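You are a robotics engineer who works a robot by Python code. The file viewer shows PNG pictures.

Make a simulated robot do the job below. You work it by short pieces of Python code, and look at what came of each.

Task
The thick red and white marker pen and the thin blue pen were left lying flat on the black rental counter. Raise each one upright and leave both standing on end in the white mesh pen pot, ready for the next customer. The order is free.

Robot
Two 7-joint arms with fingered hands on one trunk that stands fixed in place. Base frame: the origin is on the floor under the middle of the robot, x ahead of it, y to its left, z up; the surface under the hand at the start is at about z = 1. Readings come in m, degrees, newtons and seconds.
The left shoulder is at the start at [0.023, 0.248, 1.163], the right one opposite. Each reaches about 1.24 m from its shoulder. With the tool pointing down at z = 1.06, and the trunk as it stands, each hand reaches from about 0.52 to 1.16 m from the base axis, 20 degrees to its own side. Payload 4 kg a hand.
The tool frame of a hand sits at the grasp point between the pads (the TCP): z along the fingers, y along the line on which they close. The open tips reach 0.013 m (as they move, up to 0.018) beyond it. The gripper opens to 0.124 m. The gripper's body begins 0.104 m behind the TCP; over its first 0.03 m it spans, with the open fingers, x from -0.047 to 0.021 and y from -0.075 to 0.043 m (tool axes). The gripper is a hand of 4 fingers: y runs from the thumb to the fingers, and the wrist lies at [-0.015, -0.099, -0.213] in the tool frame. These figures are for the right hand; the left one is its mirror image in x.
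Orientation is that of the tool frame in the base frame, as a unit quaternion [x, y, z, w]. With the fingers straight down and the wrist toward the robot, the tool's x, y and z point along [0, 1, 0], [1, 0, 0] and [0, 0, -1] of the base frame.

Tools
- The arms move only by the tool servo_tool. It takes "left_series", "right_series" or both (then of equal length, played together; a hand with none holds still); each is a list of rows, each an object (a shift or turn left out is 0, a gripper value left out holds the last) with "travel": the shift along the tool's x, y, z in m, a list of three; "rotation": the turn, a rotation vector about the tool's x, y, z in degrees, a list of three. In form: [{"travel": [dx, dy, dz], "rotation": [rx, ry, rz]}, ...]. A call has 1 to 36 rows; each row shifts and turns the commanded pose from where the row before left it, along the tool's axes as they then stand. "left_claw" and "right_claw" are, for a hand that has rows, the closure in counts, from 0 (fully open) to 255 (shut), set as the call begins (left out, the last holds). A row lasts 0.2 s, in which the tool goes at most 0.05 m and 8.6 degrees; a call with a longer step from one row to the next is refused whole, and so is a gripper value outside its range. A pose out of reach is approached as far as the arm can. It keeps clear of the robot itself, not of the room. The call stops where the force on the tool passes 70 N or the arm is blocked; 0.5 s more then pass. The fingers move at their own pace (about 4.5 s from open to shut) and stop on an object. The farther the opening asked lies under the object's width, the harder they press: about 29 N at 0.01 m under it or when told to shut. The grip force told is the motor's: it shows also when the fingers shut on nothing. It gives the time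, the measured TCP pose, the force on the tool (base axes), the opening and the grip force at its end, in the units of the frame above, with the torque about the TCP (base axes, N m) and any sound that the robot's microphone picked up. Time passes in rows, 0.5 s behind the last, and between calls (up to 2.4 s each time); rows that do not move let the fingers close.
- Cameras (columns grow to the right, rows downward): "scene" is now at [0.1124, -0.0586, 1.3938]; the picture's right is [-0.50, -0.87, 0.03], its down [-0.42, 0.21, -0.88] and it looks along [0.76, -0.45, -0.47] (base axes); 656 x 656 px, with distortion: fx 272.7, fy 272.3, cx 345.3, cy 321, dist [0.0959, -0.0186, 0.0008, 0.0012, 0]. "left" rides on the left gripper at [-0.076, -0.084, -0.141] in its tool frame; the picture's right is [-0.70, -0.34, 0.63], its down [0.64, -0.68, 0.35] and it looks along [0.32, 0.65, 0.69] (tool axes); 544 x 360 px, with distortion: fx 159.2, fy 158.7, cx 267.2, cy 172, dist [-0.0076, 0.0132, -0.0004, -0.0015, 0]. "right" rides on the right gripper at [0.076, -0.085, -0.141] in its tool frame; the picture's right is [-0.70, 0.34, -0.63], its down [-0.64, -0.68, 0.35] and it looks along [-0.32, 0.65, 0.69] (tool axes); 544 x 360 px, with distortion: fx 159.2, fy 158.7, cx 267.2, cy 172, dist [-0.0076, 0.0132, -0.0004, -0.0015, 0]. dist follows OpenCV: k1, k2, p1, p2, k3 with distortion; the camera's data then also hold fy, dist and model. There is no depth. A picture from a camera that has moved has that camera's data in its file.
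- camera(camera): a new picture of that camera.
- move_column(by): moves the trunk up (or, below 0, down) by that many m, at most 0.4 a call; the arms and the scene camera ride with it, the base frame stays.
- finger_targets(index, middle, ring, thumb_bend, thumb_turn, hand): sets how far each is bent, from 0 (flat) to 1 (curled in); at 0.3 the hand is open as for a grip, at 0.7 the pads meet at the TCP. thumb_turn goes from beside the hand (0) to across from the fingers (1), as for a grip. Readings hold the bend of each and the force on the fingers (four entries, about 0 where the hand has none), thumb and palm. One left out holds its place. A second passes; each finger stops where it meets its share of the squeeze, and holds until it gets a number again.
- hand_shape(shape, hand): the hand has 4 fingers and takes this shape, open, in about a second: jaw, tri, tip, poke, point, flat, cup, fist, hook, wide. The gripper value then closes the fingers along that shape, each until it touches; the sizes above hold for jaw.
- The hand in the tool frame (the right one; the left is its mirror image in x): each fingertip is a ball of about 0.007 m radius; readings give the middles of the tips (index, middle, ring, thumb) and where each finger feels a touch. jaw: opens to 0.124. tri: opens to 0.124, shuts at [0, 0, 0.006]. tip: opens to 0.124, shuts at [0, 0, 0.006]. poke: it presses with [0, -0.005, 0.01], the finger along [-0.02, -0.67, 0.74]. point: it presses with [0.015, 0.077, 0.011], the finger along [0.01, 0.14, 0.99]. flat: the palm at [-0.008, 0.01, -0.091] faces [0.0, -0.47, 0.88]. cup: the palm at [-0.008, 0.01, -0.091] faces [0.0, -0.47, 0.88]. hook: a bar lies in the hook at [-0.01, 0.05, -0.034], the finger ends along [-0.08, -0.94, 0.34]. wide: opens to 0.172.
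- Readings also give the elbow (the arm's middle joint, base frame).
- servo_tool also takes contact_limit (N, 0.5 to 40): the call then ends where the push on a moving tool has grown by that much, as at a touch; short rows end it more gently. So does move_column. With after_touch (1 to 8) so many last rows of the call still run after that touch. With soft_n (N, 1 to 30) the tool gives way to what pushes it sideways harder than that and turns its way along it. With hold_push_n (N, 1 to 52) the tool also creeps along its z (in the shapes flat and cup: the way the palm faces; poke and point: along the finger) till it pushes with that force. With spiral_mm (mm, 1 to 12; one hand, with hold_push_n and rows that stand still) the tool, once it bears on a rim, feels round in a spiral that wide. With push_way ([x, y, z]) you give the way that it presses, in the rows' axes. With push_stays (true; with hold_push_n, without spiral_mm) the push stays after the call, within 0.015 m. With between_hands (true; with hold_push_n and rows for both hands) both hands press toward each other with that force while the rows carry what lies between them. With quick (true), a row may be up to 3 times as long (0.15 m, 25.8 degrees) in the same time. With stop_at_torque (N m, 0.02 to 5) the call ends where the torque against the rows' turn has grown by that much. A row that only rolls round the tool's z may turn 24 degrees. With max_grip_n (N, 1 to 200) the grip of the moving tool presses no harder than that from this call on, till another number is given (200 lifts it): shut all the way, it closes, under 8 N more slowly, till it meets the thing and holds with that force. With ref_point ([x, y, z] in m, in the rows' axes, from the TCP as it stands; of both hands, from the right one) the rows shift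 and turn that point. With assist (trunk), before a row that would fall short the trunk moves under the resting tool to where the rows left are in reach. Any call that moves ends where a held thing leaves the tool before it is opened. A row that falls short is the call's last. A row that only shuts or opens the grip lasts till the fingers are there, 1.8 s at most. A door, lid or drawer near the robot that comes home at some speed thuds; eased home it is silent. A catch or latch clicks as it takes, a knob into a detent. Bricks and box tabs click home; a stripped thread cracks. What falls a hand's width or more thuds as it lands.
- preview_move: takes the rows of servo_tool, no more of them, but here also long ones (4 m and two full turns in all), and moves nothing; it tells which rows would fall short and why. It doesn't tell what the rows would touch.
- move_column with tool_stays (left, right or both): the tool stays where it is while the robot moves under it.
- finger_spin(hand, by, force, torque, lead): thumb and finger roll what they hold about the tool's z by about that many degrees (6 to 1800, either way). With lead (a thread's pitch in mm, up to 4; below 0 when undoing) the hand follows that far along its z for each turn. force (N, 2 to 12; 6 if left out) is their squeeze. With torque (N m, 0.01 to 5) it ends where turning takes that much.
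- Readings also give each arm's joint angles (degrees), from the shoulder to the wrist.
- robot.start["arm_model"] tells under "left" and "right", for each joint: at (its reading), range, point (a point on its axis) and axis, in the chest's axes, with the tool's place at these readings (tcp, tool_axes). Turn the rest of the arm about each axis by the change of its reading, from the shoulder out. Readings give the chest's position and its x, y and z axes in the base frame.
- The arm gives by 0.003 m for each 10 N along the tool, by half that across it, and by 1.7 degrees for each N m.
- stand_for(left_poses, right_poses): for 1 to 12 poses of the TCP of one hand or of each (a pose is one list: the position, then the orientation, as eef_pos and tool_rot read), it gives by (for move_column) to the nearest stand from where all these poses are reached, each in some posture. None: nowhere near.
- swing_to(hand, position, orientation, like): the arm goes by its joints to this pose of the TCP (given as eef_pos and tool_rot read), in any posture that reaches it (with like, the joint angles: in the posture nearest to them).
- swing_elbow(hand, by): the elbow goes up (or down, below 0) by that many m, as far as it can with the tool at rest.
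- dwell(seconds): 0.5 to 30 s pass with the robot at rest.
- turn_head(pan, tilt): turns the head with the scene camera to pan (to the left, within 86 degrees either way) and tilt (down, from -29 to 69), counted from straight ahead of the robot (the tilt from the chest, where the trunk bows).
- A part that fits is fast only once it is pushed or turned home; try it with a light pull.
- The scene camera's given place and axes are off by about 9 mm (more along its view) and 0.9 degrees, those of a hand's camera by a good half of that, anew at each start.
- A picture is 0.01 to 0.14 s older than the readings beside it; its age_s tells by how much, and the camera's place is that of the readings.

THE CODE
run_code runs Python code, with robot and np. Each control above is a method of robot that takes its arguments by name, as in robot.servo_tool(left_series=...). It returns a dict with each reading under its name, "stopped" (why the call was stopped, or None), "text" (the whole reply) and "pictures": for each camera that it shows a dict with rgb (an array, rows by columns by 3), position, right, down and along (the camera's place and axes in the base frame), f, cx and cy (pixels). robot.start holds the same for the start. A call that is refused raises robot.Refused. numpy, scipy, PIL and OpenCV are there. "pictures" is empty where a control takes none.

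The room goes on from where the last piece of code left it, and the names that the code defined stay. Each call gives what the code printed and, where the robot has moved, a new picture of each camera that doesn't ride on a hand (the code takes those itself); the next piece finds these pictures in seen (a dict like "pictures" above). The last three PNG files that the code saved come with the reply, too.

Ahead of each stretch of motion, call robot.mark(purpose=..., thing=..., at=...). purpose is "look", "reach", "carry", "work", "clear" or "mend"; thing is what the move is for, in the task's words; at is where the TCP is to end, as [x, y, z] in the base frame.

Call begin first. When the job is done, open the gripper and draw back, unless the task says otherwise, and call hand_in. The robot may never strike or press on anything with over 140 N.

Request:
begin()

```text
The code runs in /workdir/runs/start0.
time: 0.0
left_eef_pos: [0.7711, -0.1373, 1.2448]
left_tool_rot: [0.707, 0.707, 0.0, -0.001]
left_force: [-1.0, 0.8, -0.3]
left_ft_torque: [0.0, -0.02, -0.01]
left_opening: 0.1234
left_grip_force: 0.1
left_shape: jaw
left_bend: [0.3, 0.3, 0.3, 0.3, 0.98]
left_finger forces: [0.0, 0.1, 0.1, 0.1, 0.0, 0.0]
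left_fingertips: [[-0.0076, 0.0694, 0.0046], [0.0095, 0.0688, 0.005], [0.0256, 0.0707, 0.0002], [-0.0007, -0.0693, 0.0006]]
left_joint angles: [99.8, 8.2, -63.6, 83.1, 56.0, -104.5, 63.2]
left_elbow: [0.5389, 0.289, 1.2363]
right_eef_pos: [0.5335, -0.6745, 1.2285]
right_tool_rot: [0.707, 0.707, -0.001, -0.002]
right_force: [-0.1, 0.0, 0.3]
right_ft_torque: [0.04, 0.01, 0.02]
right_opening: 0.1236
right_grip_force: 0.0
right_shape: jaw
right_bend: [0.3, 0.3, 0.3, 0.3, 0.98]
right_finger forces: [0.1, 0.0, 0.0, 0.0, 0.0, 0.1]
right_fingertips: [[0.0071, 0.0686, 0.0049], [-0.0095, 0.0697, 0.005], [-0.0257, 0.0696, 0.0], [0.0003, -0.0687, 0.0011]]
right_joint angles: [24.4, 84.5, 18.6, 106.3, 85.4, -93.8, 14.4]
right_elbow: [0.0706, -0.7676, 1.1431]
trunk travel left (down, up): [-0.322, 0.156]
chest position: [-0.0117, -0.0063, 1.1639]
chest axes: [[0.9979, 0.0003, -0.0641], [0.0, 1.0, 0.0047], [0.0641, -0.0047, 0.9979]]
head pan, tilt: [-30.1, 24.8]
at 0 s; pictures: scene
```

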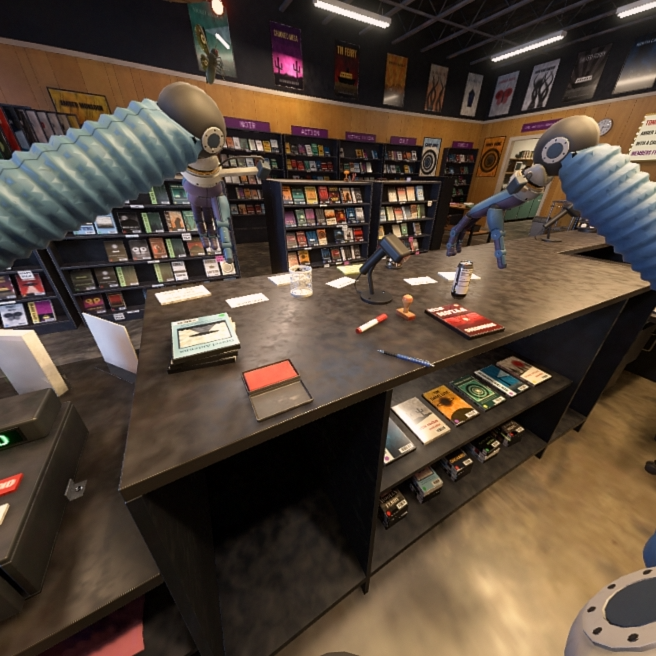

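```python
import cv2, json
from PIL import Image
print(robot.start.keys())
print(json.dumps(robot.start['arm_model'], indent=0, default=str)[:3000])
def show(p,name,box=None,s=1):
    im=Image.fromarray(p['rgb'])
    if box: im=im.crop(box)
    im=im.resize((int(im.width*s),int(im.height*s)),Image.BICUBIC)
    im.save(name)
S0=robot.camera(camera='scene')['pictures']['scene']
L0=robot.camera(camera='left')['pictures']['left']
R0=robot.camera(camera='right')['pictures']['right']
for p in (S0,L0,R0): print({k:v for k,v in p.items() if k!='rgb'})
show(S0,'s.png',(260,220,520,400),4)
show(L0,'l.png',None,2)
show(R0,'r.png',None,2)
```

```text
dict_keys(['stopped', 'text', 'time', 'left_eef_pos', 'left_tool_rot', 'left_force', 'left_ft_torque', 'left_opening', 'left_grip_force', 'left_shape', 'left_bend', 'left_finger forces', 'left_fingertips', 'left_joint angles', 'left_elbow', 'right_eef_pos', 'right_tool_rot', 'right_force', 'right_ft_torque', 'right_opening', 'right_grip_force', 'right_shape', 'right_bend', 'right_finger forces', 'right_fingertips', 'right_joint angles', 'right_elbow', 'trunk travel left (down, up)', 'chest position', 'chest axes', 'head pan, tilt', 'pictures', 'arm_model'])
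{
"left": {
"at": [
99.78,
8.23,
-63.58,
83.07,
56.01,
-104.5,
63.24
],
"range": [
[
-66.0,
170.0
],
[
-23.0,
147.0
],
[
-147.0,
147.0
],
[
2.0,
144.0
],
[
-164.0,
164.0
],
[
-115.0,
115.0
],
[
-172.0,
172.0
]
],
"point": [
[
0.0349,
0.1683,
0.001
],
[
0.035,
0.2536,
0.0006
],
[
0.187,
0.276,
0.0274
],
[
0.5435,
0.2959,
0.1068
],
[
0.6042,
0.1729,
0.185
],
[
0.6583,
-0.1079,
0.3423
],
[
0.6943,
-0.1083,
0.3007
]
],
"axis": [
[
-0.0003,
-1.0,
0.0047
],
[
-0.174,
0.0047,
0.9847
],
[
-0.9746,
-0.1437,
-0.1716
],
[
0.2185,
-0.4445,
-0.8688
],
[
-0.1657,
0.8604,
-0.4819
],
[
-0.6752,
-0.4552,
-0.5805
],
[
-0.6544,
0.0064,
0.7561
]
],
"slides": [
false,
false,
false,
false,
false,
false,
false
],
"tcp": [
0.7715,
-0.1247,
0.1364
],
"tool_axes": [
[
0.0001,
1.0,
-0.0084
],
[
0.9977,
0.0005,
0.0676
],
[
0.0676,
-0.0084,
-0.9977
]
]
},
"right": {
"at": [
24.42,
84.47,
18.65,
106.3,
85.39,
-93.85,
14.38
],
"range": [
[
-66.0,
170.0
],
[
-23.0,
147.0
],
[
-147.0,
147.0
],
[
2.0,
144.0
],
[
-164.0,
164.0
],
[
-115.0,
115.0
],
[
-172.0,
172.0
]
],
"point": [
[
0.0348,
-0.1572,
0.0026
],
[
0.0348,
-0.2426,
0.003
],
[
0.041,
-0.3979,
-0.01
],
[
0.0822,
-0.7614,
-0.0151
],
[
0.1967,
-0.7578,
0.0936
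],
[
0.4211,
-0.6752,
0.3157
],
[
0.4571,
-0.6756,
0.2741
]
],
"axis": [
[
-0.0003,
-1.0,
0.0047
],
[
-0.9087,
-0.0017,
-0.4174
],
[
0.0399,
-0.9958,
-0.0828
],
[
-0.6842,
-0.0876,
0.724
],
[
0.6877,
0.2528,
0.6806
],
[
0.1869,
-0.9675,
0.1705
],
[
0.6538,
-0.007,
-0.7566
]
],
"slides": [
false,
false,
false,
false,
false,
false,
false
],
"tcp": [
0.5342,
-0.6621,
0.1095
],
"tool_axes": [
[
0.001,
1.0,
-0.0084
],
[
0.9978,
-0.0004,
0.0668
],
[
0.0668,
-0.0084,
-0.9977
]
]
}
}
{'position': array([ 0.1124, -0.0586,  1.3938]), 'right': array([-0.5006, -0.8653,  0.0281]), 'down': array([-0.4208,  0.2148, -0.8814]), 'along': array([ 0.7566, -0.453 , -0.4716]), 'f': 272.7, 'cx': 345.3, 'cy': 321.0, 'fy': 272.3, 'dist': array([ 0.0959, -0.0186,  0.0008,  0.0012,  0.    ]), 'model': 'radial', 'age_s': 0.039}
{'position': array([ 0.6856, -0.2137,  1.385 ]), 'right': array([-0.3364, -0.6961, -0.6343]), 'down': array([-0.6832,  0.644 , -0.3443]), 'along': array([ 0.6481,  0.3175, -0.6922]), 'f': 159.2, 'cx': 267.2, 'cy': 172.0, 'fy': 158.7, 'dist': array([-0.0076,  0.0132, -0.0004, -0.0015,  0.    ]), 'model': 'radial', 'age_s': 0.042}
{'position': array([ 0.447 , -0.5982,  1.3694]), 'right': array([ 0.3385, -0.6963,  0.6329]), 'down': array([-0.6823, -0.6448, -0.3445]), 'along': array([ 0.6479, -0.3153, -0.6934]), 'f': 159.2, 'cx': 267.2, 'cy': 172.0, 'fy': 158.7, 'dist': array([-0.0076,  0.0132, -0.0004, -0.0015,  0.    ]), 'model': 'radial', 'age_s': 0.041}
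at 0 s; pictures: s.png, l.png, r.png
```

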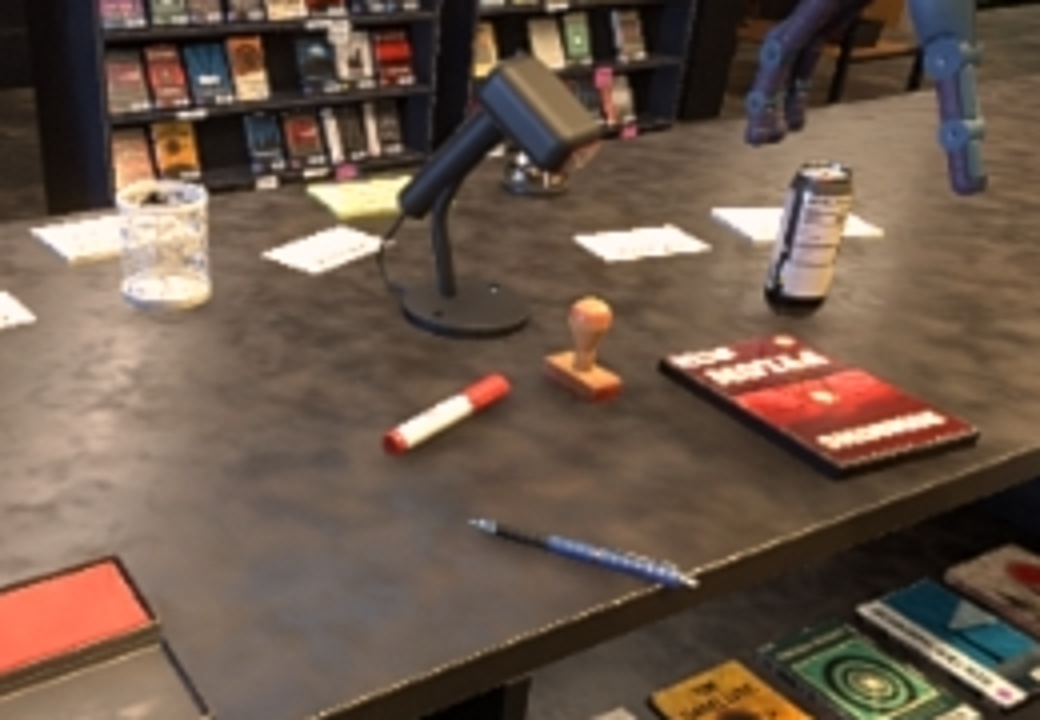

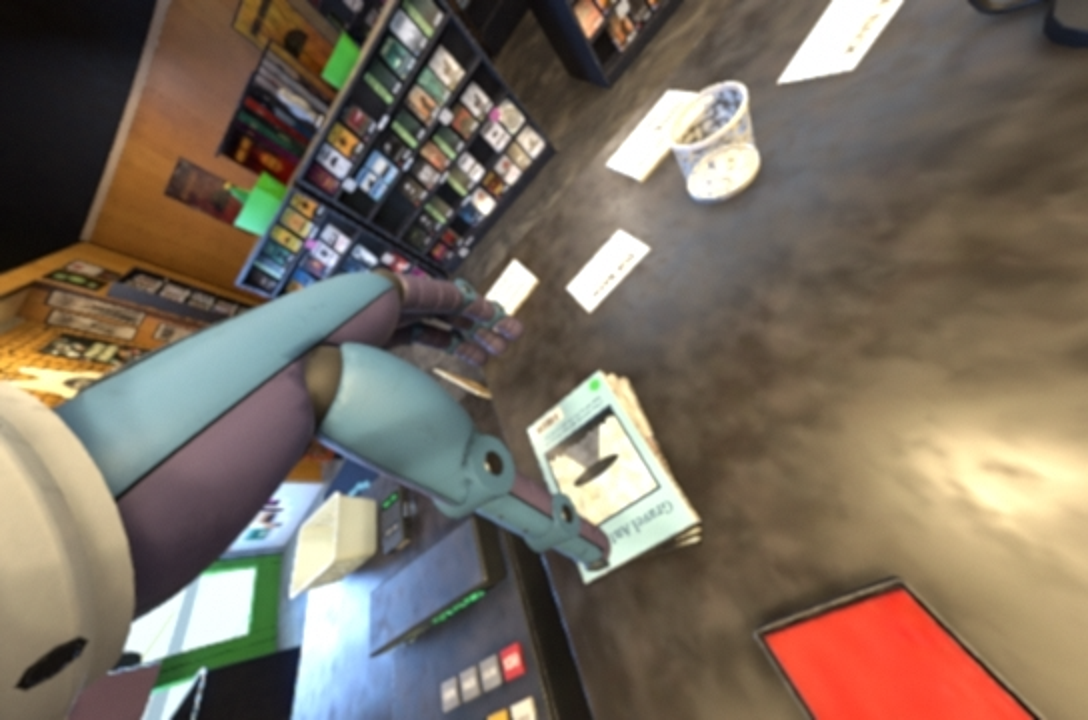

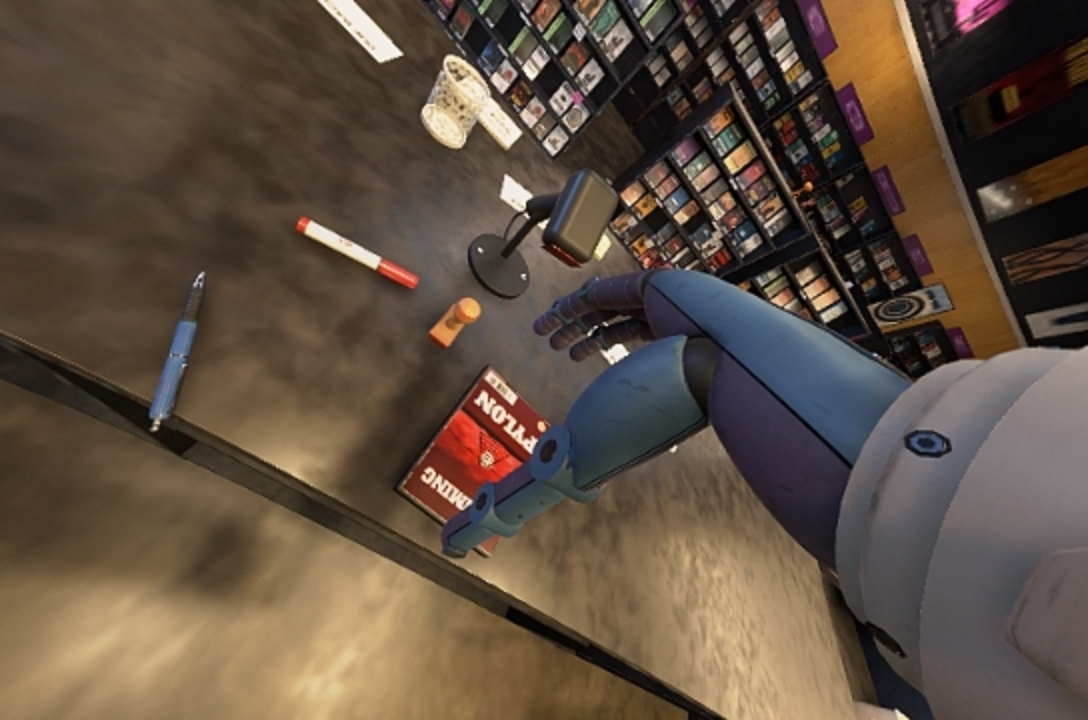

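```python
from scipy.spatial.transform import Rotation as Rot
def Kof(p): return np.array([[p['f'],0,p['cx']],[0,p['fy'],p['cy']],[0,0,1.]])
def Rof(p): return np.array([p['right'],p['down'],p['along']]).T
def ray(p,uv):
    n=cv2.undistortPointsIter(np.array([[uv]],float),Kof(p),np.array(p['dist'],float),None,None,(cv2.TERM_CRITERIA_COUNT|cv2.TERM_CRITERIA_EPS,100,1e-9))[0,0]
    d=Rof(p)@np.array([n[0],n[1],1.]); return np.array(p['position']),d/np.linalg.norm(d)
def proj(p,X):
    X=np.atleast_2d(np.array(X,float)); c=(X-p['position'])@Rof(p)
    return cv2.projectPoints(c,np.zeros(3),np.zeros(3),Kof(p),np.array(p['dist'],float))[0][:,0]
def onz(p,uv,z):
    o,d=ray(p,uv); return o+d*(z-o[2])/d[2]
def tri(*obs):
    A=np.zeros((3,3));b=np.zeros(3);rs=[]
    for p,uv in obs:
        o,d=ray(p,uv);M=np.eye(3)-np.outer(d,d);A+=M;b+=M@o;rs.append((o,M))
    X=np.linalg.solve(A,b); return X,[round(float(np.linalg.norm(M@(X-o))),4) for o,M in rs]
def zoom(p,name,box,s,marks=()):
    im=Image.fromarray(p['rgb']).crop(box); im=im.resize((im.width*s,im.height*s),Image.BICUBIC)
    a=np.array(im).copy()
    for x in range((box[0]//10+1)*10,box[2],10):
        X=int((x-box[0]+.5)*s); cv2.line(a,(X,0),(X,8),(0,255,0),1); cv2.putText(a,str(x),(X-12,20),0,0.38,(0,255,0),1)
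    for y in range((box[1]//10+1)*10,box[3],10):
        Y=int((y-box[1]+.5)*s); cv2.line(a,(0,Y),(8,Y),(0,255,0),1); cv2.putText(a,str(y),(10,Y+4),0,0.38,(0,255,0),1)
    for m in marks:
        cv2.circle(a,(int((m[0]-box[0]+.5)*s),int((m[1]-box[1]+.5)*s)),2,(0,255,255),-1)
    Image.fromarray(a).save(name)
np.set_printoptions(precision=4,suppress=True)
zoom(S0,'a.png',(345,285,445,375),10)
zoom(R0,'b.png',(60,90,250,225),6)
zoom(L0,'c.png',(320,30,400,110),10)
```

```text
at 0 s; pictures: a.png, b.png, c.png
```

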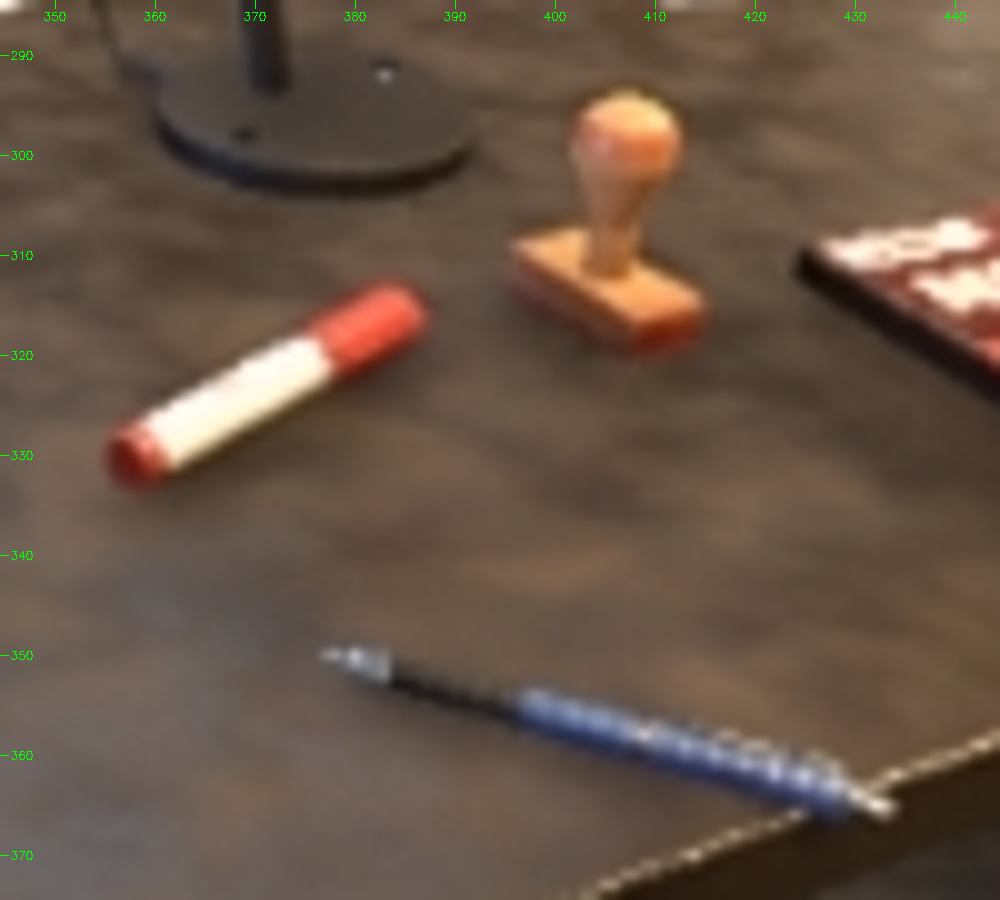

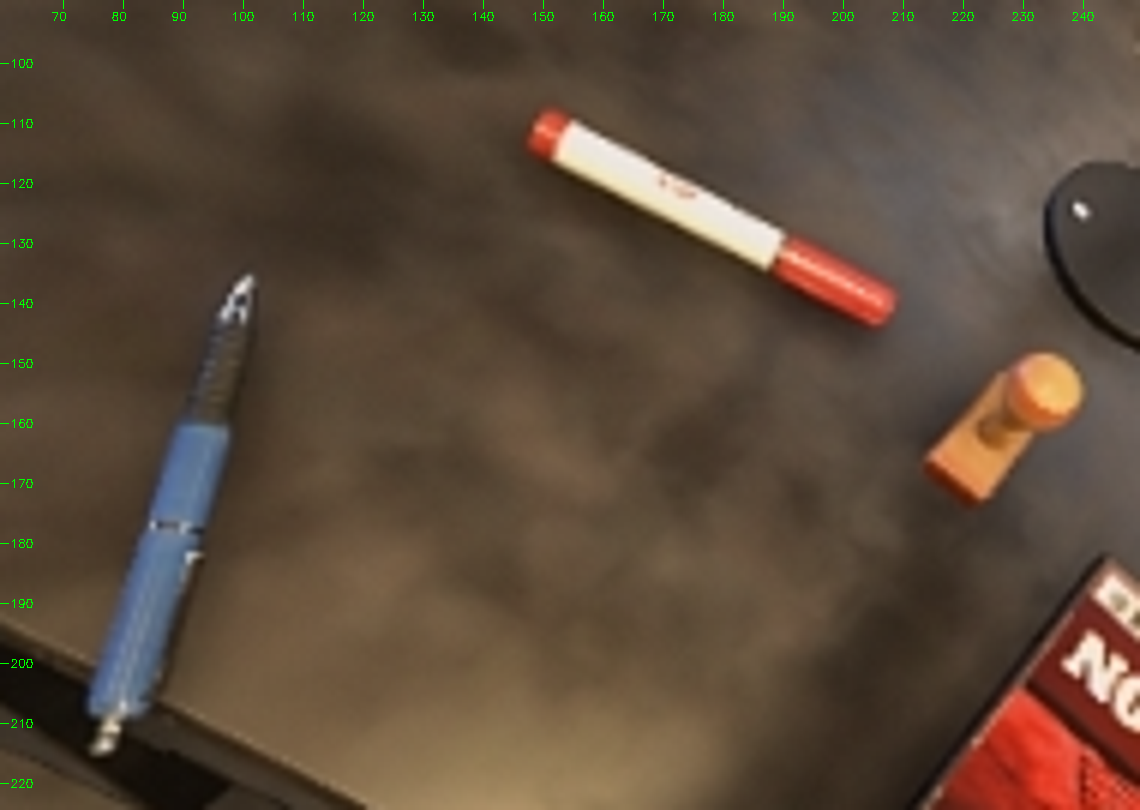

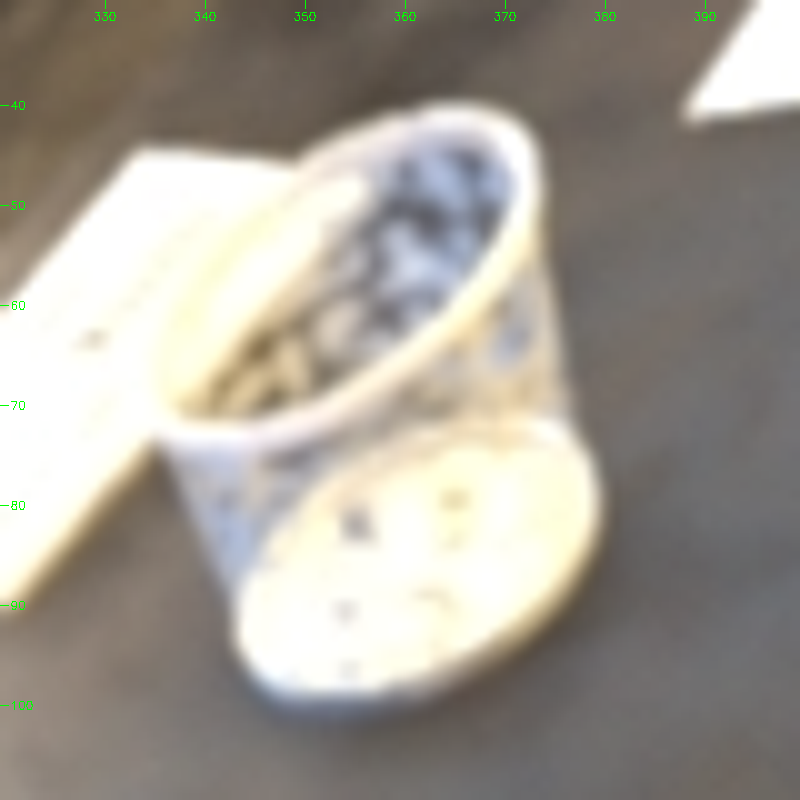

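```python
zoom(S0,'a.png',(275,255,330,305),16)
zoom(R0,'b.png',(195,15,270,85),12)
zoom(R0,'c.png',(60,125,120,225),10)
```

```text
at 0 s; pictures: a.png, b.png, c.png
```

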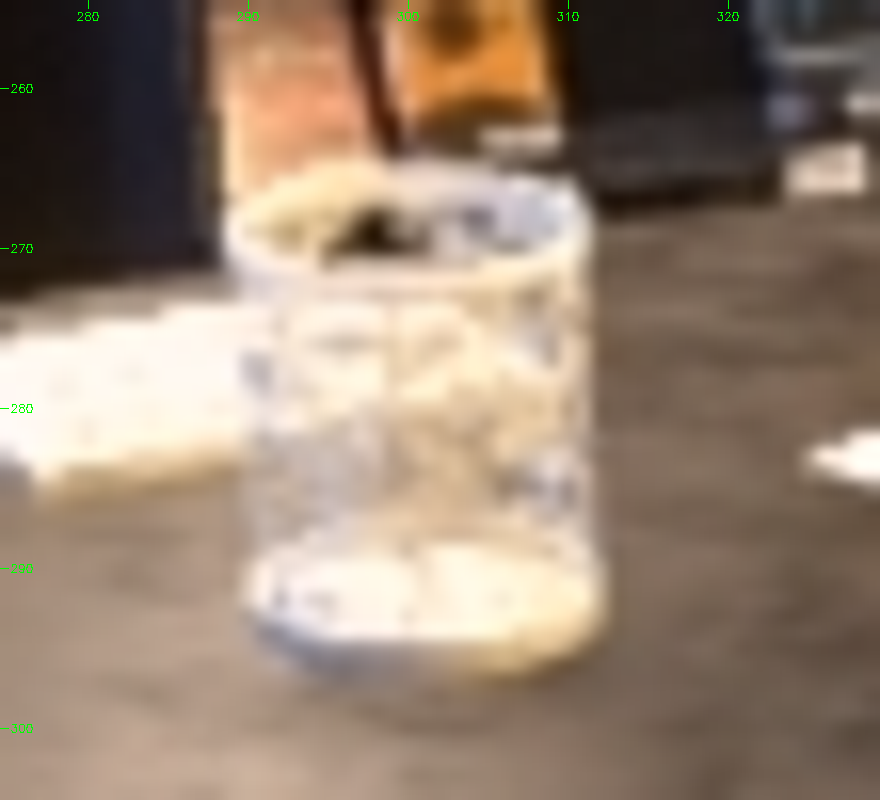

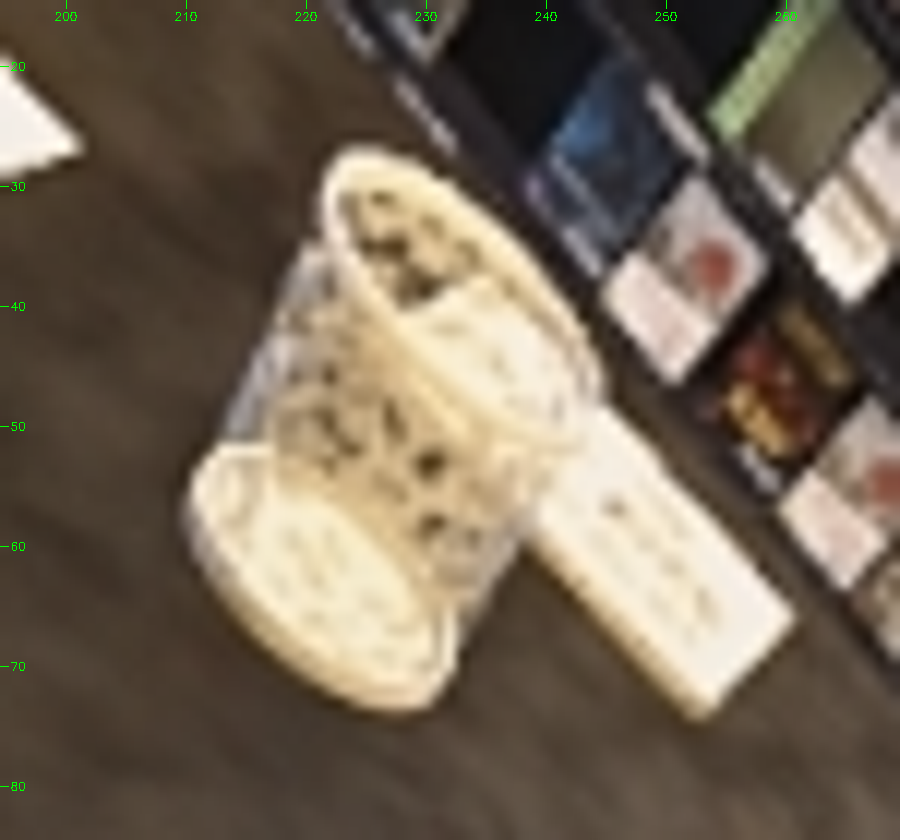

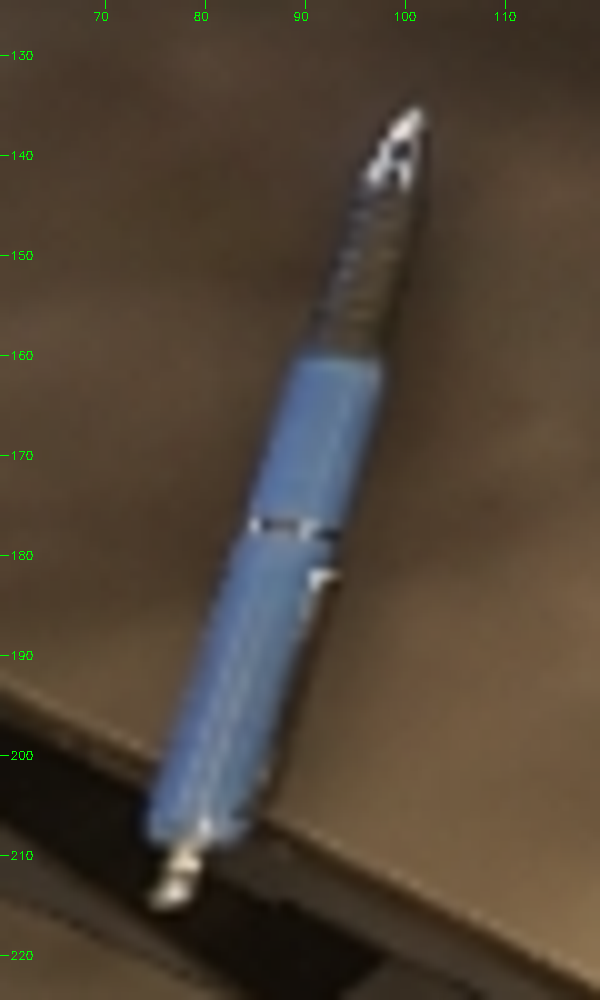

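```python
obs={
'pen_tip':[(S0,(376.6,349.8)),(R0,(101.3,135.3))],
'pen_btn':[(S0,(433.7,365.4)),(R0,(76.2,215))],
'pen_blue':[(S0,(396.3,355.2)),(R0,(93.6,160.3))],
'pen_ring':[(S0,(409,358.6)),(R0,(88.8,177.3))],
'mk_end':[(S0,(357.8,330.6)),(R0,(149,110.5))],
'mk_cap':[(S0,(385.3,315.2)),(R0,(207.5,140.8))],
'mk_mid':[(S0,(376,320.4)),(R0,(189.4,131.4))],
'stamp':[(S0,(407.3,298.6)),(R0,(233.6,154.3))],
'pot_top':[(S0,(300.1,268.5)),(R0,(233.2,40)),(L0,(354,56.8))],
'pot_bot':[(S0,(301,292)),(R0,(221.5,62.3)),(L0,(361.2,85.3))],
'screw':[(S0,(383,292)),(R0,(262,138))],
'screw2':[(S0,(369,297.8)),(R0,(239.5,124.5))],
'dvd':[(S0,(425.3,309)),(R0,(244,182.5))],
}
P={}
for k,o in obs.items():
    P[k],e=tri(*o);print(k,P[k],e)
print(np.linalg.norm(P['pen_tip']-P['pen_btn']),np.linalg.norm(P['mk_end']-P['mk_cap']))
for k in ('pot_top','pot_bot'): print(k,tri(*obs[k][1:]))
zoom(S0,'a.png',(140,255,380,430),5)
zoom(R0,'b.png',(140,0,330,190),6)
zoom(S0,'c.png',(330,220,520,350),6)
```

```text
pen_tip [ 0.5811 -0.4361  0.9935] [0.0012, 0.0012]
pen_btn [ 0.463  -0.5177  0.9944] [0.0011, 0.0011]
pen_blue [ 0.5382 -0.4656  0.994 ] [0.0017, 0.0017]
pen_ring [ 0.5124 -0.484   0.9942] [0.0021, 0.0021]
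mk_end [ 0.6808 -0.4396  1.0007] [0.0031, 0.0031]
mk_cap [ 0.7215 -0.5691  1.0026] [0.0035, 0.0035]
mk_mid [ 0.7083 -0.5236  1.0008] [0.0032, 0.0032]
stamp [ 0.7055 -0.638   1.0527] [0.003, 0.003]
pot_top [ 1.0399 -0.4102  1.0882] [0.0045, 0.0024, 0.0042]
pot_bot [ 1.0438 -0.4092  0.9959] [0.006, 0.0034, 0.0041]
screw [ 0.8919 -0.6881  1.0002] [0.0045, 0.0045]
screw2 [ 0.8569 -0.5997  1.0045] [0.0024, 0.0024]
dvd [ 0.6947 -0.7153  1.0033] [0.0027, 0.0027]
0.14354660821805842 0.13577525838225077
pot_top (array([ 1.04  , -0.4089,  1.0906]), [0.0025, 0.0025])
pot_bot (array([ 1.043 , -0.4076,  1.0003]), [0.0019, 0.0019])
at 0 s; pictures: a.png, b.png, c.png
```

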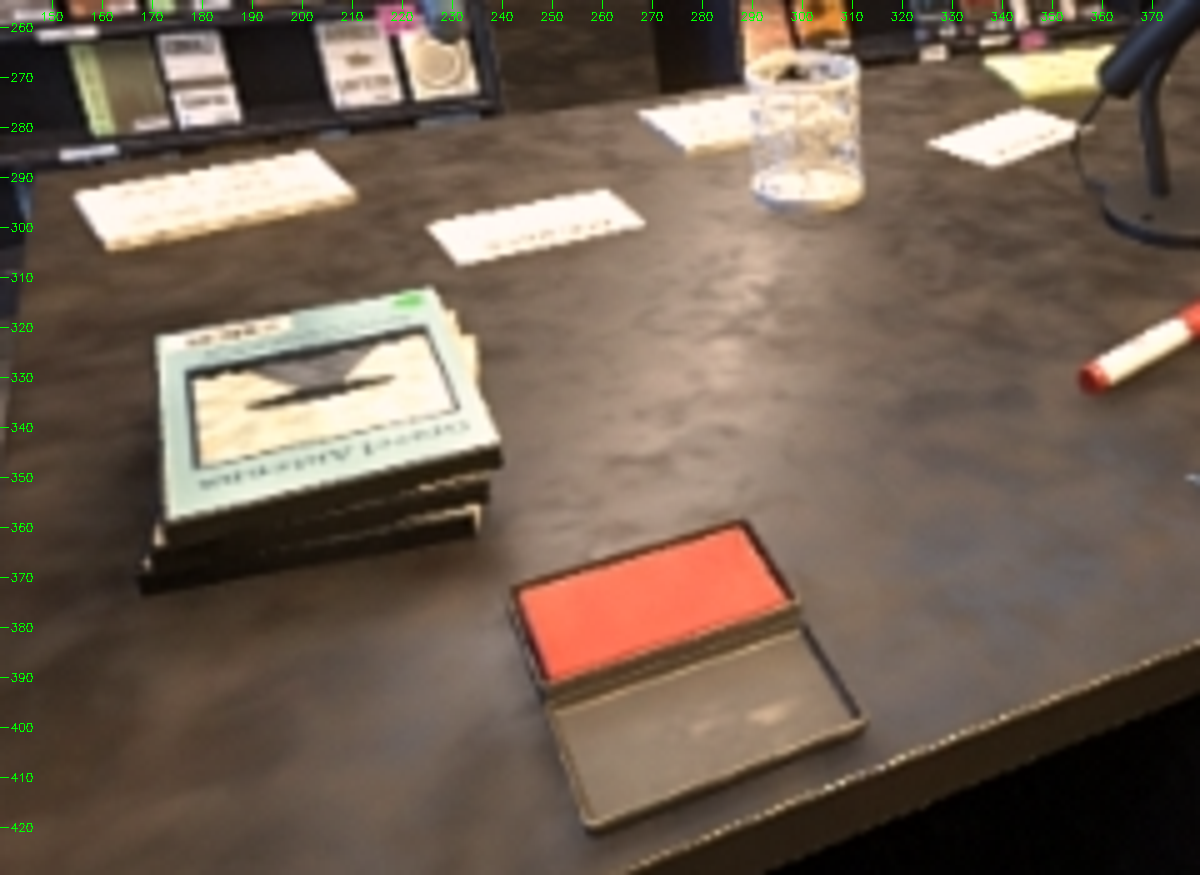

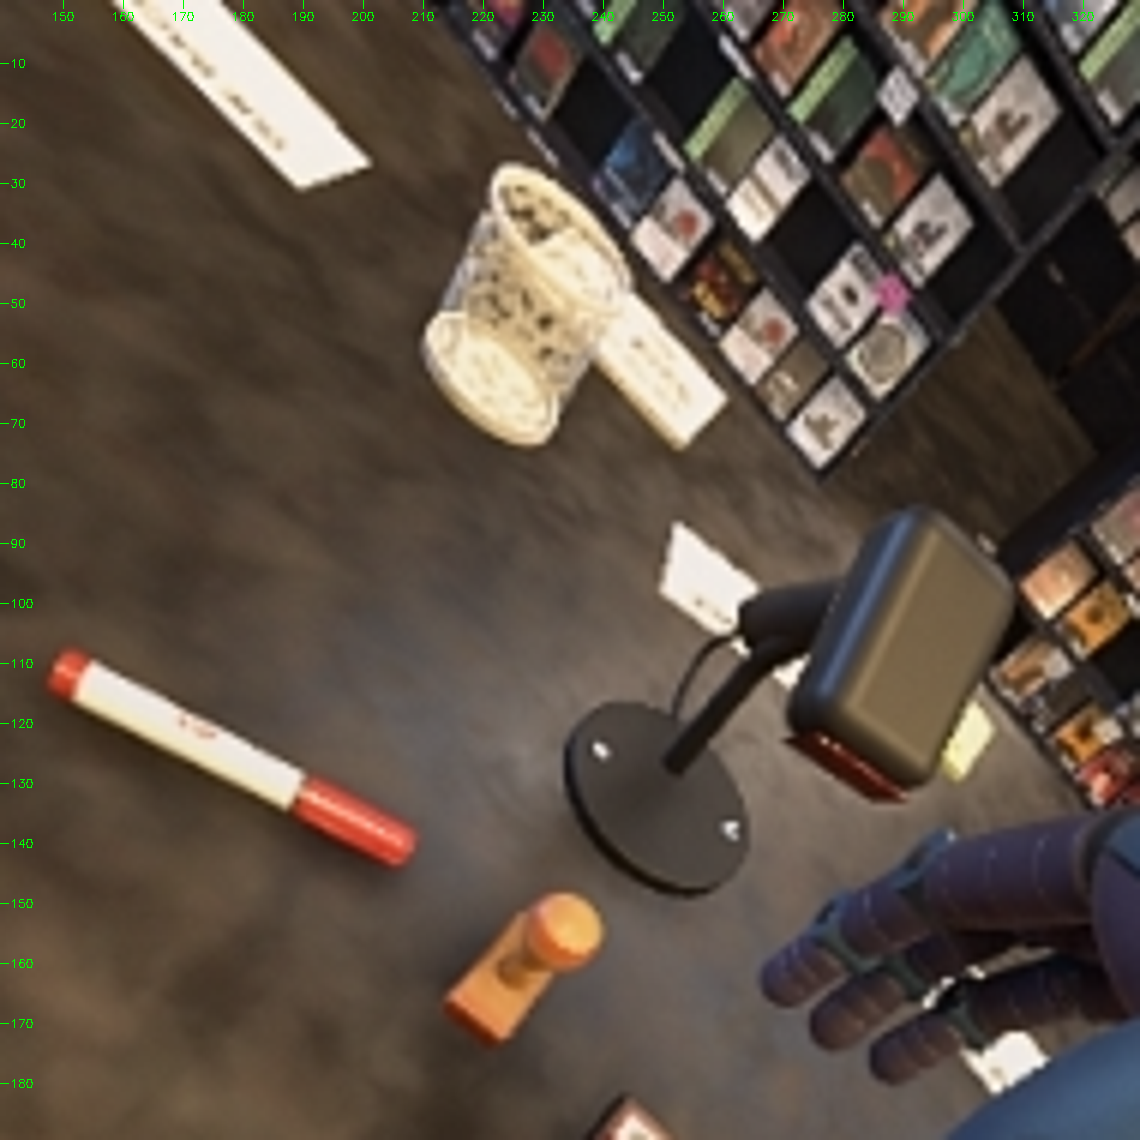

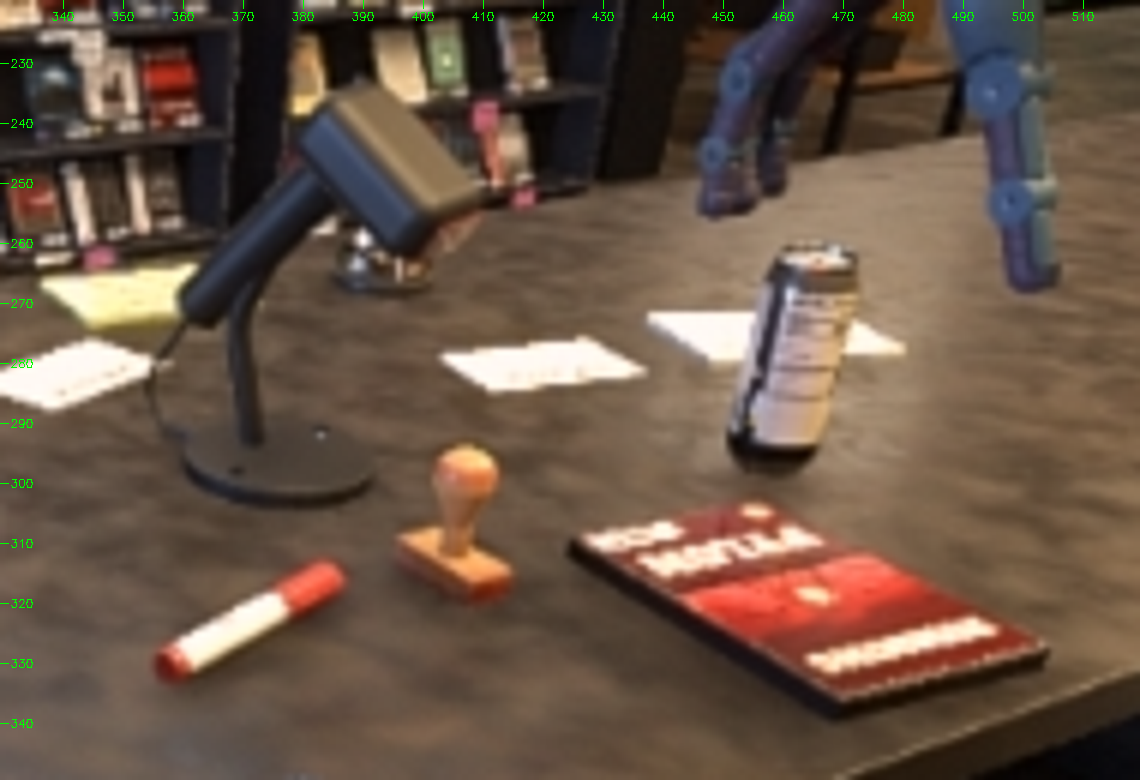

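```python
from scipy.spatial.transform import Slerp, RotationSpline
from scipy.interpolate import CubicSpline, PchipInterpolator
last=robot.start
def pose(r=None):
    r=r or last
    return np.array(r['right_eef_pos'],float),Rot.from_quat(r['right_tool_rot'])
def unit(v): v=np.array(v,float); return v/np.linalg.norm(v)
def Rxz(x,z):
    z=unit(z);x=np.array(x,float);x=unit(x-z*(x@z));return Rot.from_matrix(np.array([x,np.cross(z,x),z]).T)
def rows_of(poses):
    rows=[]
    for (p0,r0),(p1,r1) in zip(poses[:-1],poses[1:]):
        rows.append({'travel':[float(v) for v in r0.inv().apply(p1-p0)],'rotation':[float(v) for v in np.degrees((r0.inv()*r1).as_rotvec())]})
    return rows
def Rplace(head,pitch=0,roll=0):
    h=np.radians(head);R=Rxz([0,0,1],[np.cos(h),np.sin(h),0])
    return R*Rot.from_rotvec([0,-np.radians(pitch),0])*Rot.from_rotvec([0,0,np.radians(roll)])
um=P['mk_end']-P['mk_cap'];um[2]=0;um=unit(um)
up=P['pen_tip']-P['pen_btn'];up[2]=0;up=unit(up)
Rm=Rxz(um,[0,0,-1]);Rp=Rxz(up,[0,0,-1])
gm=P['mk_end']-0.025*um;gp=P['pen_tip']-0.033*up
A=lambda *a:np.array(a,float)
seq=[pose(),(A(*gm[:2],1.06),Rm),(A(*gm[:2],1.005),Rm),(A(*gm[:2],1.08),Rm),(A(1.02,-.41,1.24),Rplace(20,8)),(A(1.03,-.41,1.115),Rplace(20,8)),(A(.93,-.43,1.2),Rplace(20,8)),(A(*gp[:2],1.06),Rp),(A(*gp[:2],1.003),Rp),(A(*gp[:2],1.08),Rp),(A(1.02,-.41,1.24),Rplace(20,8)),(A(1.03,-.41,1.115),Rplace(20,8))]
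print(Rplace(20,8).as_matrix())
r=robot.preview_move(right_series=rows_of(seq));print(r)
print('scanner',tri((S0,(388,236)),(R0,(297,90))),tri((S0,(398,260)),(R0,(272,120))),tri((S0,(362,271)),(R0,(264,104))))
print('edge',[onz(S0,uv,0.99) for uv in [(404,374),(444,358),(266,429)]],[onz(R0,uv,0.99) for uv in [(60,193),(120,224)]])
print('pot r',[np.linalg.norm(onz(S0,uv,1.088)-onz(S0,(300.1,268.5),1.088)) for uv in [(288.5,268.8),(311.6,268.2)]])
```

```text
[[ 0.1308  0.342   0.9305]
 [ 0.0476 -0.9397  0.3387]
 [ 0.9903  0.     -0.1392]]
{'stopped': None, 'text': 'every row is in reach\nright fingertips at the last pose, as now bent (base frame): [[1.058, -0.471, 1.125], [1.056, -0.472, 1.109], [1.049, -0.476, 1.092], [1.006, -0.343, 1.118]]', 'every row is in reach': '', 'right fingertips at the last pose, as now bent (base frame)': [[1.058, -0.471, 1.125], [1.056, -0.472, 1.109], [1.049, -0.476, 1.092], [1.006, -0.343, 1.118]], 'pictures': {}}
scanner (array([ 0.8337, -0.6397,  1.2226]), [0.0027, 0.0027]) (array([ 0.7783, -0.6458,  1.1567]), [0.0016, 0.0016]) (array([ 0.9273, -0.6113,  1.0814]), [0.0007, 0.0007])
edge [array([ 0.4736, -0.4373,  0.99  ]), array([ 0.476 , -0.5692,  0.99  ]), array([ 0.474, -0.119,  0.99 ])] [array([ 0.4793, -0.4792,  0.99  ]), array([ 0.4786, -0.5673,  0.99  ])]
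pot r [np.float64(0.04110596718365805), np.float64(0.04150795915463129)]
at 0 s; pictures: scene
```

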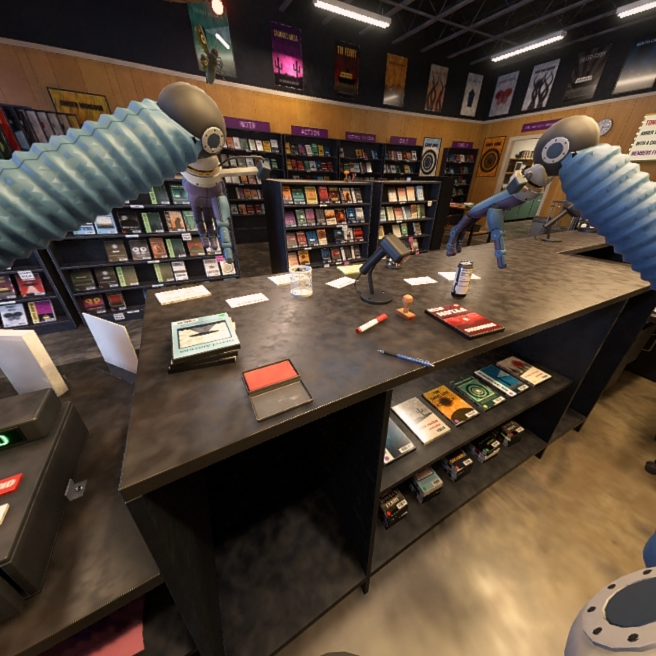

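```python
AM=robot.start['arm_model']['right']
def fk(q,r=None):
    r=r or last
    C=np.array(r['chest axes']).T;c=np.array(r['chest position'])
    R=np.eye(3);t=np.zeros(3);pts=[];ax=[]
    for i in range(7):
        p=np.array(AM['point'][i]);a=unit(AM['axis'][i])
        pts.append(c+C@(R@p+t));ax.append(C@R@a)
        Ri=Rot.from_rotvec(a*np.radians(q[i]-AM['at'][i])).as_matrix()
        t=t+R@(p-Ri@p);R=R@Ri
    return c+C@(R@np.array(AM['tcp'])+t),Rot.from_matrix(C@R@np.array(AM['tool_axes']).T),np.array(pts),np.array(ax)
def ikstep(q,p,R):
    q=np.array(q,float)
    for _ in range(20):
        p0,R0_,pts,ax=fk(q)
        e=np.r_[p-p0,(R*R0_.inv()).as_rotvec()]
        J=np.array([np.r_[np.cross(ax[i],p0-pts[i]),ax[i]] for i in range(7)]).T
        q+=np.degrees(J.T@np.linalg.solve(J@J.T+1e-5*np.eye(6),e))
        if np.linalg.norm(e)<1e-5:break
    return q
q=np.array(last['right_joint angles'])
print(fk(q)[0],fk(q)[1].as_quat(),fk(q)[2])
for (p0,r0),(p1,r1) in zip(seq[:-1],seq[1:]):
    for s in np.linspace(0,1,15): q=ikstep(q,p0+(p1-p0)*s,r0*Rot.from_rotvec((r0.inv()*r1).as_rotvec()*s))
    f=fk(q);print(p1,q.round(0),'elbow',f[2][3],'wrist',f[2][5])
```

```text
[ 0.5286 -0.6687  1.2355] [ 0.7073  0.7069 -0.0005  0.0021] [[ 0.0232 -0.1635  1.1635]
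 [ 0.0232 -0.2489  1.1635]
 [ 0.0285 -0.4041  1.1495]
 [ 0.0693 -0.7676  1.1402]
 [ 0.1906 -0.7645  1.2412]
 [ 0.4291 -0.6828  1.4485]
 [ 0.4623 -0.683   1.4047]]
[ 0.6883 -0.4634  1.06  ] [-23. 118.  23. 109. 102. -40.  17.] elbow [ 0.1701 -0.7003  1.3789] wrist [ 0.5983 -0.5074  1.2732]
[ 0.6883 -0.4634  1.005 ] [-27. 118.  21. 110.  97. -35.  20.] elbow [ 0.1837 -0.7007  1.3681] wrist [ 0.5983 -0.5074  1.2182]
[ 0.6883 -0.4634  1.08  ] [-22. 118.  23. 109. 103. -41.  16.] elbow [ 0.1662 -0.6994  1.3833] wrist [ 0.5983 -0.5074  1.2932]
[ 1.02 -0.41  1.24] [-67. 130.  70.  86.  18. -51. 174.] elbow [ 0.3664 -0.6254  1.2737] wrist [ 0.7858 -0.3899  1.2548]
[ 1.03  -0.41   1.115] [-76. 131.  70.  85.   7. -51. 185.] elbow [ 0.3834 -0.6217  1.2187] wrist [ 0.7958 -0.3899  1.1298]
[ 0.93 -0.43  1.2 ] [-67. 120.  70. 101.  13. -56. 177.] elbow [ 0.3003 -0.6822  1.2486] wrist [ 0.6958 -0.4099  1.2148]
[ 0.5539 -0.4549  1.06  ] [ -44.  106.   57.  130.   68. -100.  104.] elbow [ 0.1639 -0.7402  1.2664] wrist [ 0.4853 -0.3819  1.2732]
[ 0.5539 -0.4549  1.003 ] [-48. 106.  54. 131.  63. -97. 108.] elbow [ 0.1678 -0.7419  1.2517] wrist [ 0.4853 -0.3819  1.2162]
[ 0.5539 -0.4549  1.08  ] [ -43.  106.   58.  129.   70. -102.  103.] elbow [ 0.1633 -0.7391  1.2722] wrist [ 0.4853 -0.3819  1.2932]
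[ 1.02 -0.41  1.24] [-68. 130.  72.  86.  18. -51. 173.] elbow [ 0.3669 -0.6268  1.2672] wrist [ 0.7858 -0.3899  1.2548]
[ 1.03  -0.41   1.115] [-77. 130.  72.  85.   7. -51. 183.] elbow [ 0.3828 -0.623   1.2124] wrist [ 0.7958 -0.3899  1.1298]
at 0 s; pictures: none, as the robot has not moved
```

```python
def path(wps,vmax=0.04,wmax=7.5,ramp=2.5):
    # smooth path through waypoints (first = present pose), eased at both ends
    ps=np.array([w[0] for w in wps]);Rs=Rot.concatenate([w[1] for w in wps])
    d=[max(np.linalg.norm(ps[i+1]-ps[i])/vmax,np.degrees((Rs[i].inv()*Rs[i+1]).magnitude())/wmax,1e-3) for i in range(len(ps)-1)]
    t=np.r_[0,np.cumsum(d)]
    fp=PchipInterpolator(t,ps);fr=Slerp(t,Rs)
    tt=np.linspace(0,t[-1],600);pp=fp(tt);rr=fr(tt)
    c=np.maximum(np.linalg.norm(np.diff(pp,axis=0),axis=1)/vmax,np.degrees((rr[:-1].inv()*rr[1:]).magnitude())/wmax)
    s=np.r_[0,np.cumsum(c)]
    n=1
    while True:
        k=np.arange(n)+.5;v=np.minimum(1,np.minimum(k,n-k)/ramp)
        if v.sum()>=s[-1]:break
        n+=1
    ss=np.r_[0,np.cumsum(v)]/v.sum()*s[-1]
    tk=np.clip(np.interp(ss,s,tt),0,t[-1])
    return [(fp(x),fr(x)) for x in tk]
KEYS=['eef_pos','tool_rot','force','ft_torque','opening','grip_force','shape','bend','finger forces','fingertips','joint angles','elbow']
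def rep(r):
    global last
    last=r
    print('\n'.join(l for l in r['text'].split('\n') if not l.startswith('left_')));print('stopped:',r['stopped'])
    return r
def go(wps,extra=0,vmax=0.04,wmax=7.5,ramp=2.5,**kw):
    rows=rows_of(path([pose()]+wps,vmax,wmax,ramp))+[{}]*extra
    print('rows',len(rows))
    return rep(robot.servo_tool(right_series=rows,**kw))
def cam(n): return robot.camera(camera=n)['pictures'][n]
pre=A(*gm[:2],1.055)
robot.mark(purpose='reach',thing='red and white marker pen',at=[float(gm[0]),float(gm[1]),1.007])
rep(robot.hand_shape(shape='tri',hand='right'))
r1=go([(A(gm[0]-0.02,gm[1]-0.025,1.12),Rm),(pre,Rm)],right_claw=165)
R1=cam('right');S1=cam('scene');L1=cam('left')
show(R1,'r.png',None,2);zoom(S1,'s.png',(310,220,450,375),6)
```

```text
time: 0.9
right_eef_pos: [0.5331, -0.6747, 1.2283]
right_tool_rot: [0.707, 0.707, -0.001, -0.002]
right_force: [-0.3, 0.5, 0.9]
right_ft_torque: [0.0, -0.01, -0.03]
right_opening: 0.124
right_grip_force: 0.0
right_shape: tri
right_bend: [0.3, 0.3, 0.94, 0.3, 0.98]
right_finger forces: [0.0, 0.1, 0.0, 0.0, 0.0, 0.1]
right_fingertips: [[0.0096, 0.069, 0.0055], [-0.0095, 0.0697, 0.005], [-0.0248, -0.0096, -0.0654], [0.0003, -0.0687, 0.0011]]
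right_joint angles: [24.4, 84.4, 18.7, 106.3, 85.4, -94.0, 14.4]
right_elbow: [0.0675, -0.7692, 1.1369]
trunk travel left (down, up): [-0.322, 0.156]
chest position: [-0.0117, -0.0063, 1.1639]
chest axes: [[0.9979, 0.0003, -0.0641], [0.0, 1.0, 0.0047], [0.0641, -0.0047, 0.9979]]
head pan, tilt: [-30.1, 24.8]
stopped: None
rows 11
time: 4.3
right_eef_pos: [0.6873, -0.462, 1.0572]
right_tool_rot: [0.591, 0.807, 0.0, 0.001]
right_force: [-0.1, -0.5, -0.6]
right_ft_torque: [0.03, -0.02, 0.0]
right_opening: 0.0438
right_grip_force: 0.0
right_shape: tri
right_bend: [0.56, 0.56, 0.95, 0.56, 1.0]
right_finger forces: [0.0, 0.0, 0.0, 0.1, 0.0, 0.0]
right_fingertips: [[0.0092, 0.0281, 0.0049], [-0.0085, 0.0292, 0.0047], [-0.0232, -0.0094, -0.0665], [0.0004, -0.0301, 0.007]]
right_joint angles: [-22.2, 118.1, 22.1, 110.2, 100.7, -39.8, 17.9]
right_elbow: [0.1648, -0.7021, 1.3826]
right joints allow a turn about the tool's z of: [170.0, -180.0]
trunk travel left (down, up): [-0.322, 0.156]
chest position: [-0.0108, -0.0043, 1.1642]
chest axes: [[0.9979, 0.0003, -0.0648], [0.0, 1.0, 0.0038], [0.0648, -0.0038, 0.9979]]
head pan, tilt: [-30.1, 24.8]
stopped: None
at 4 s; pictures: scene, r.png, s.png
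```

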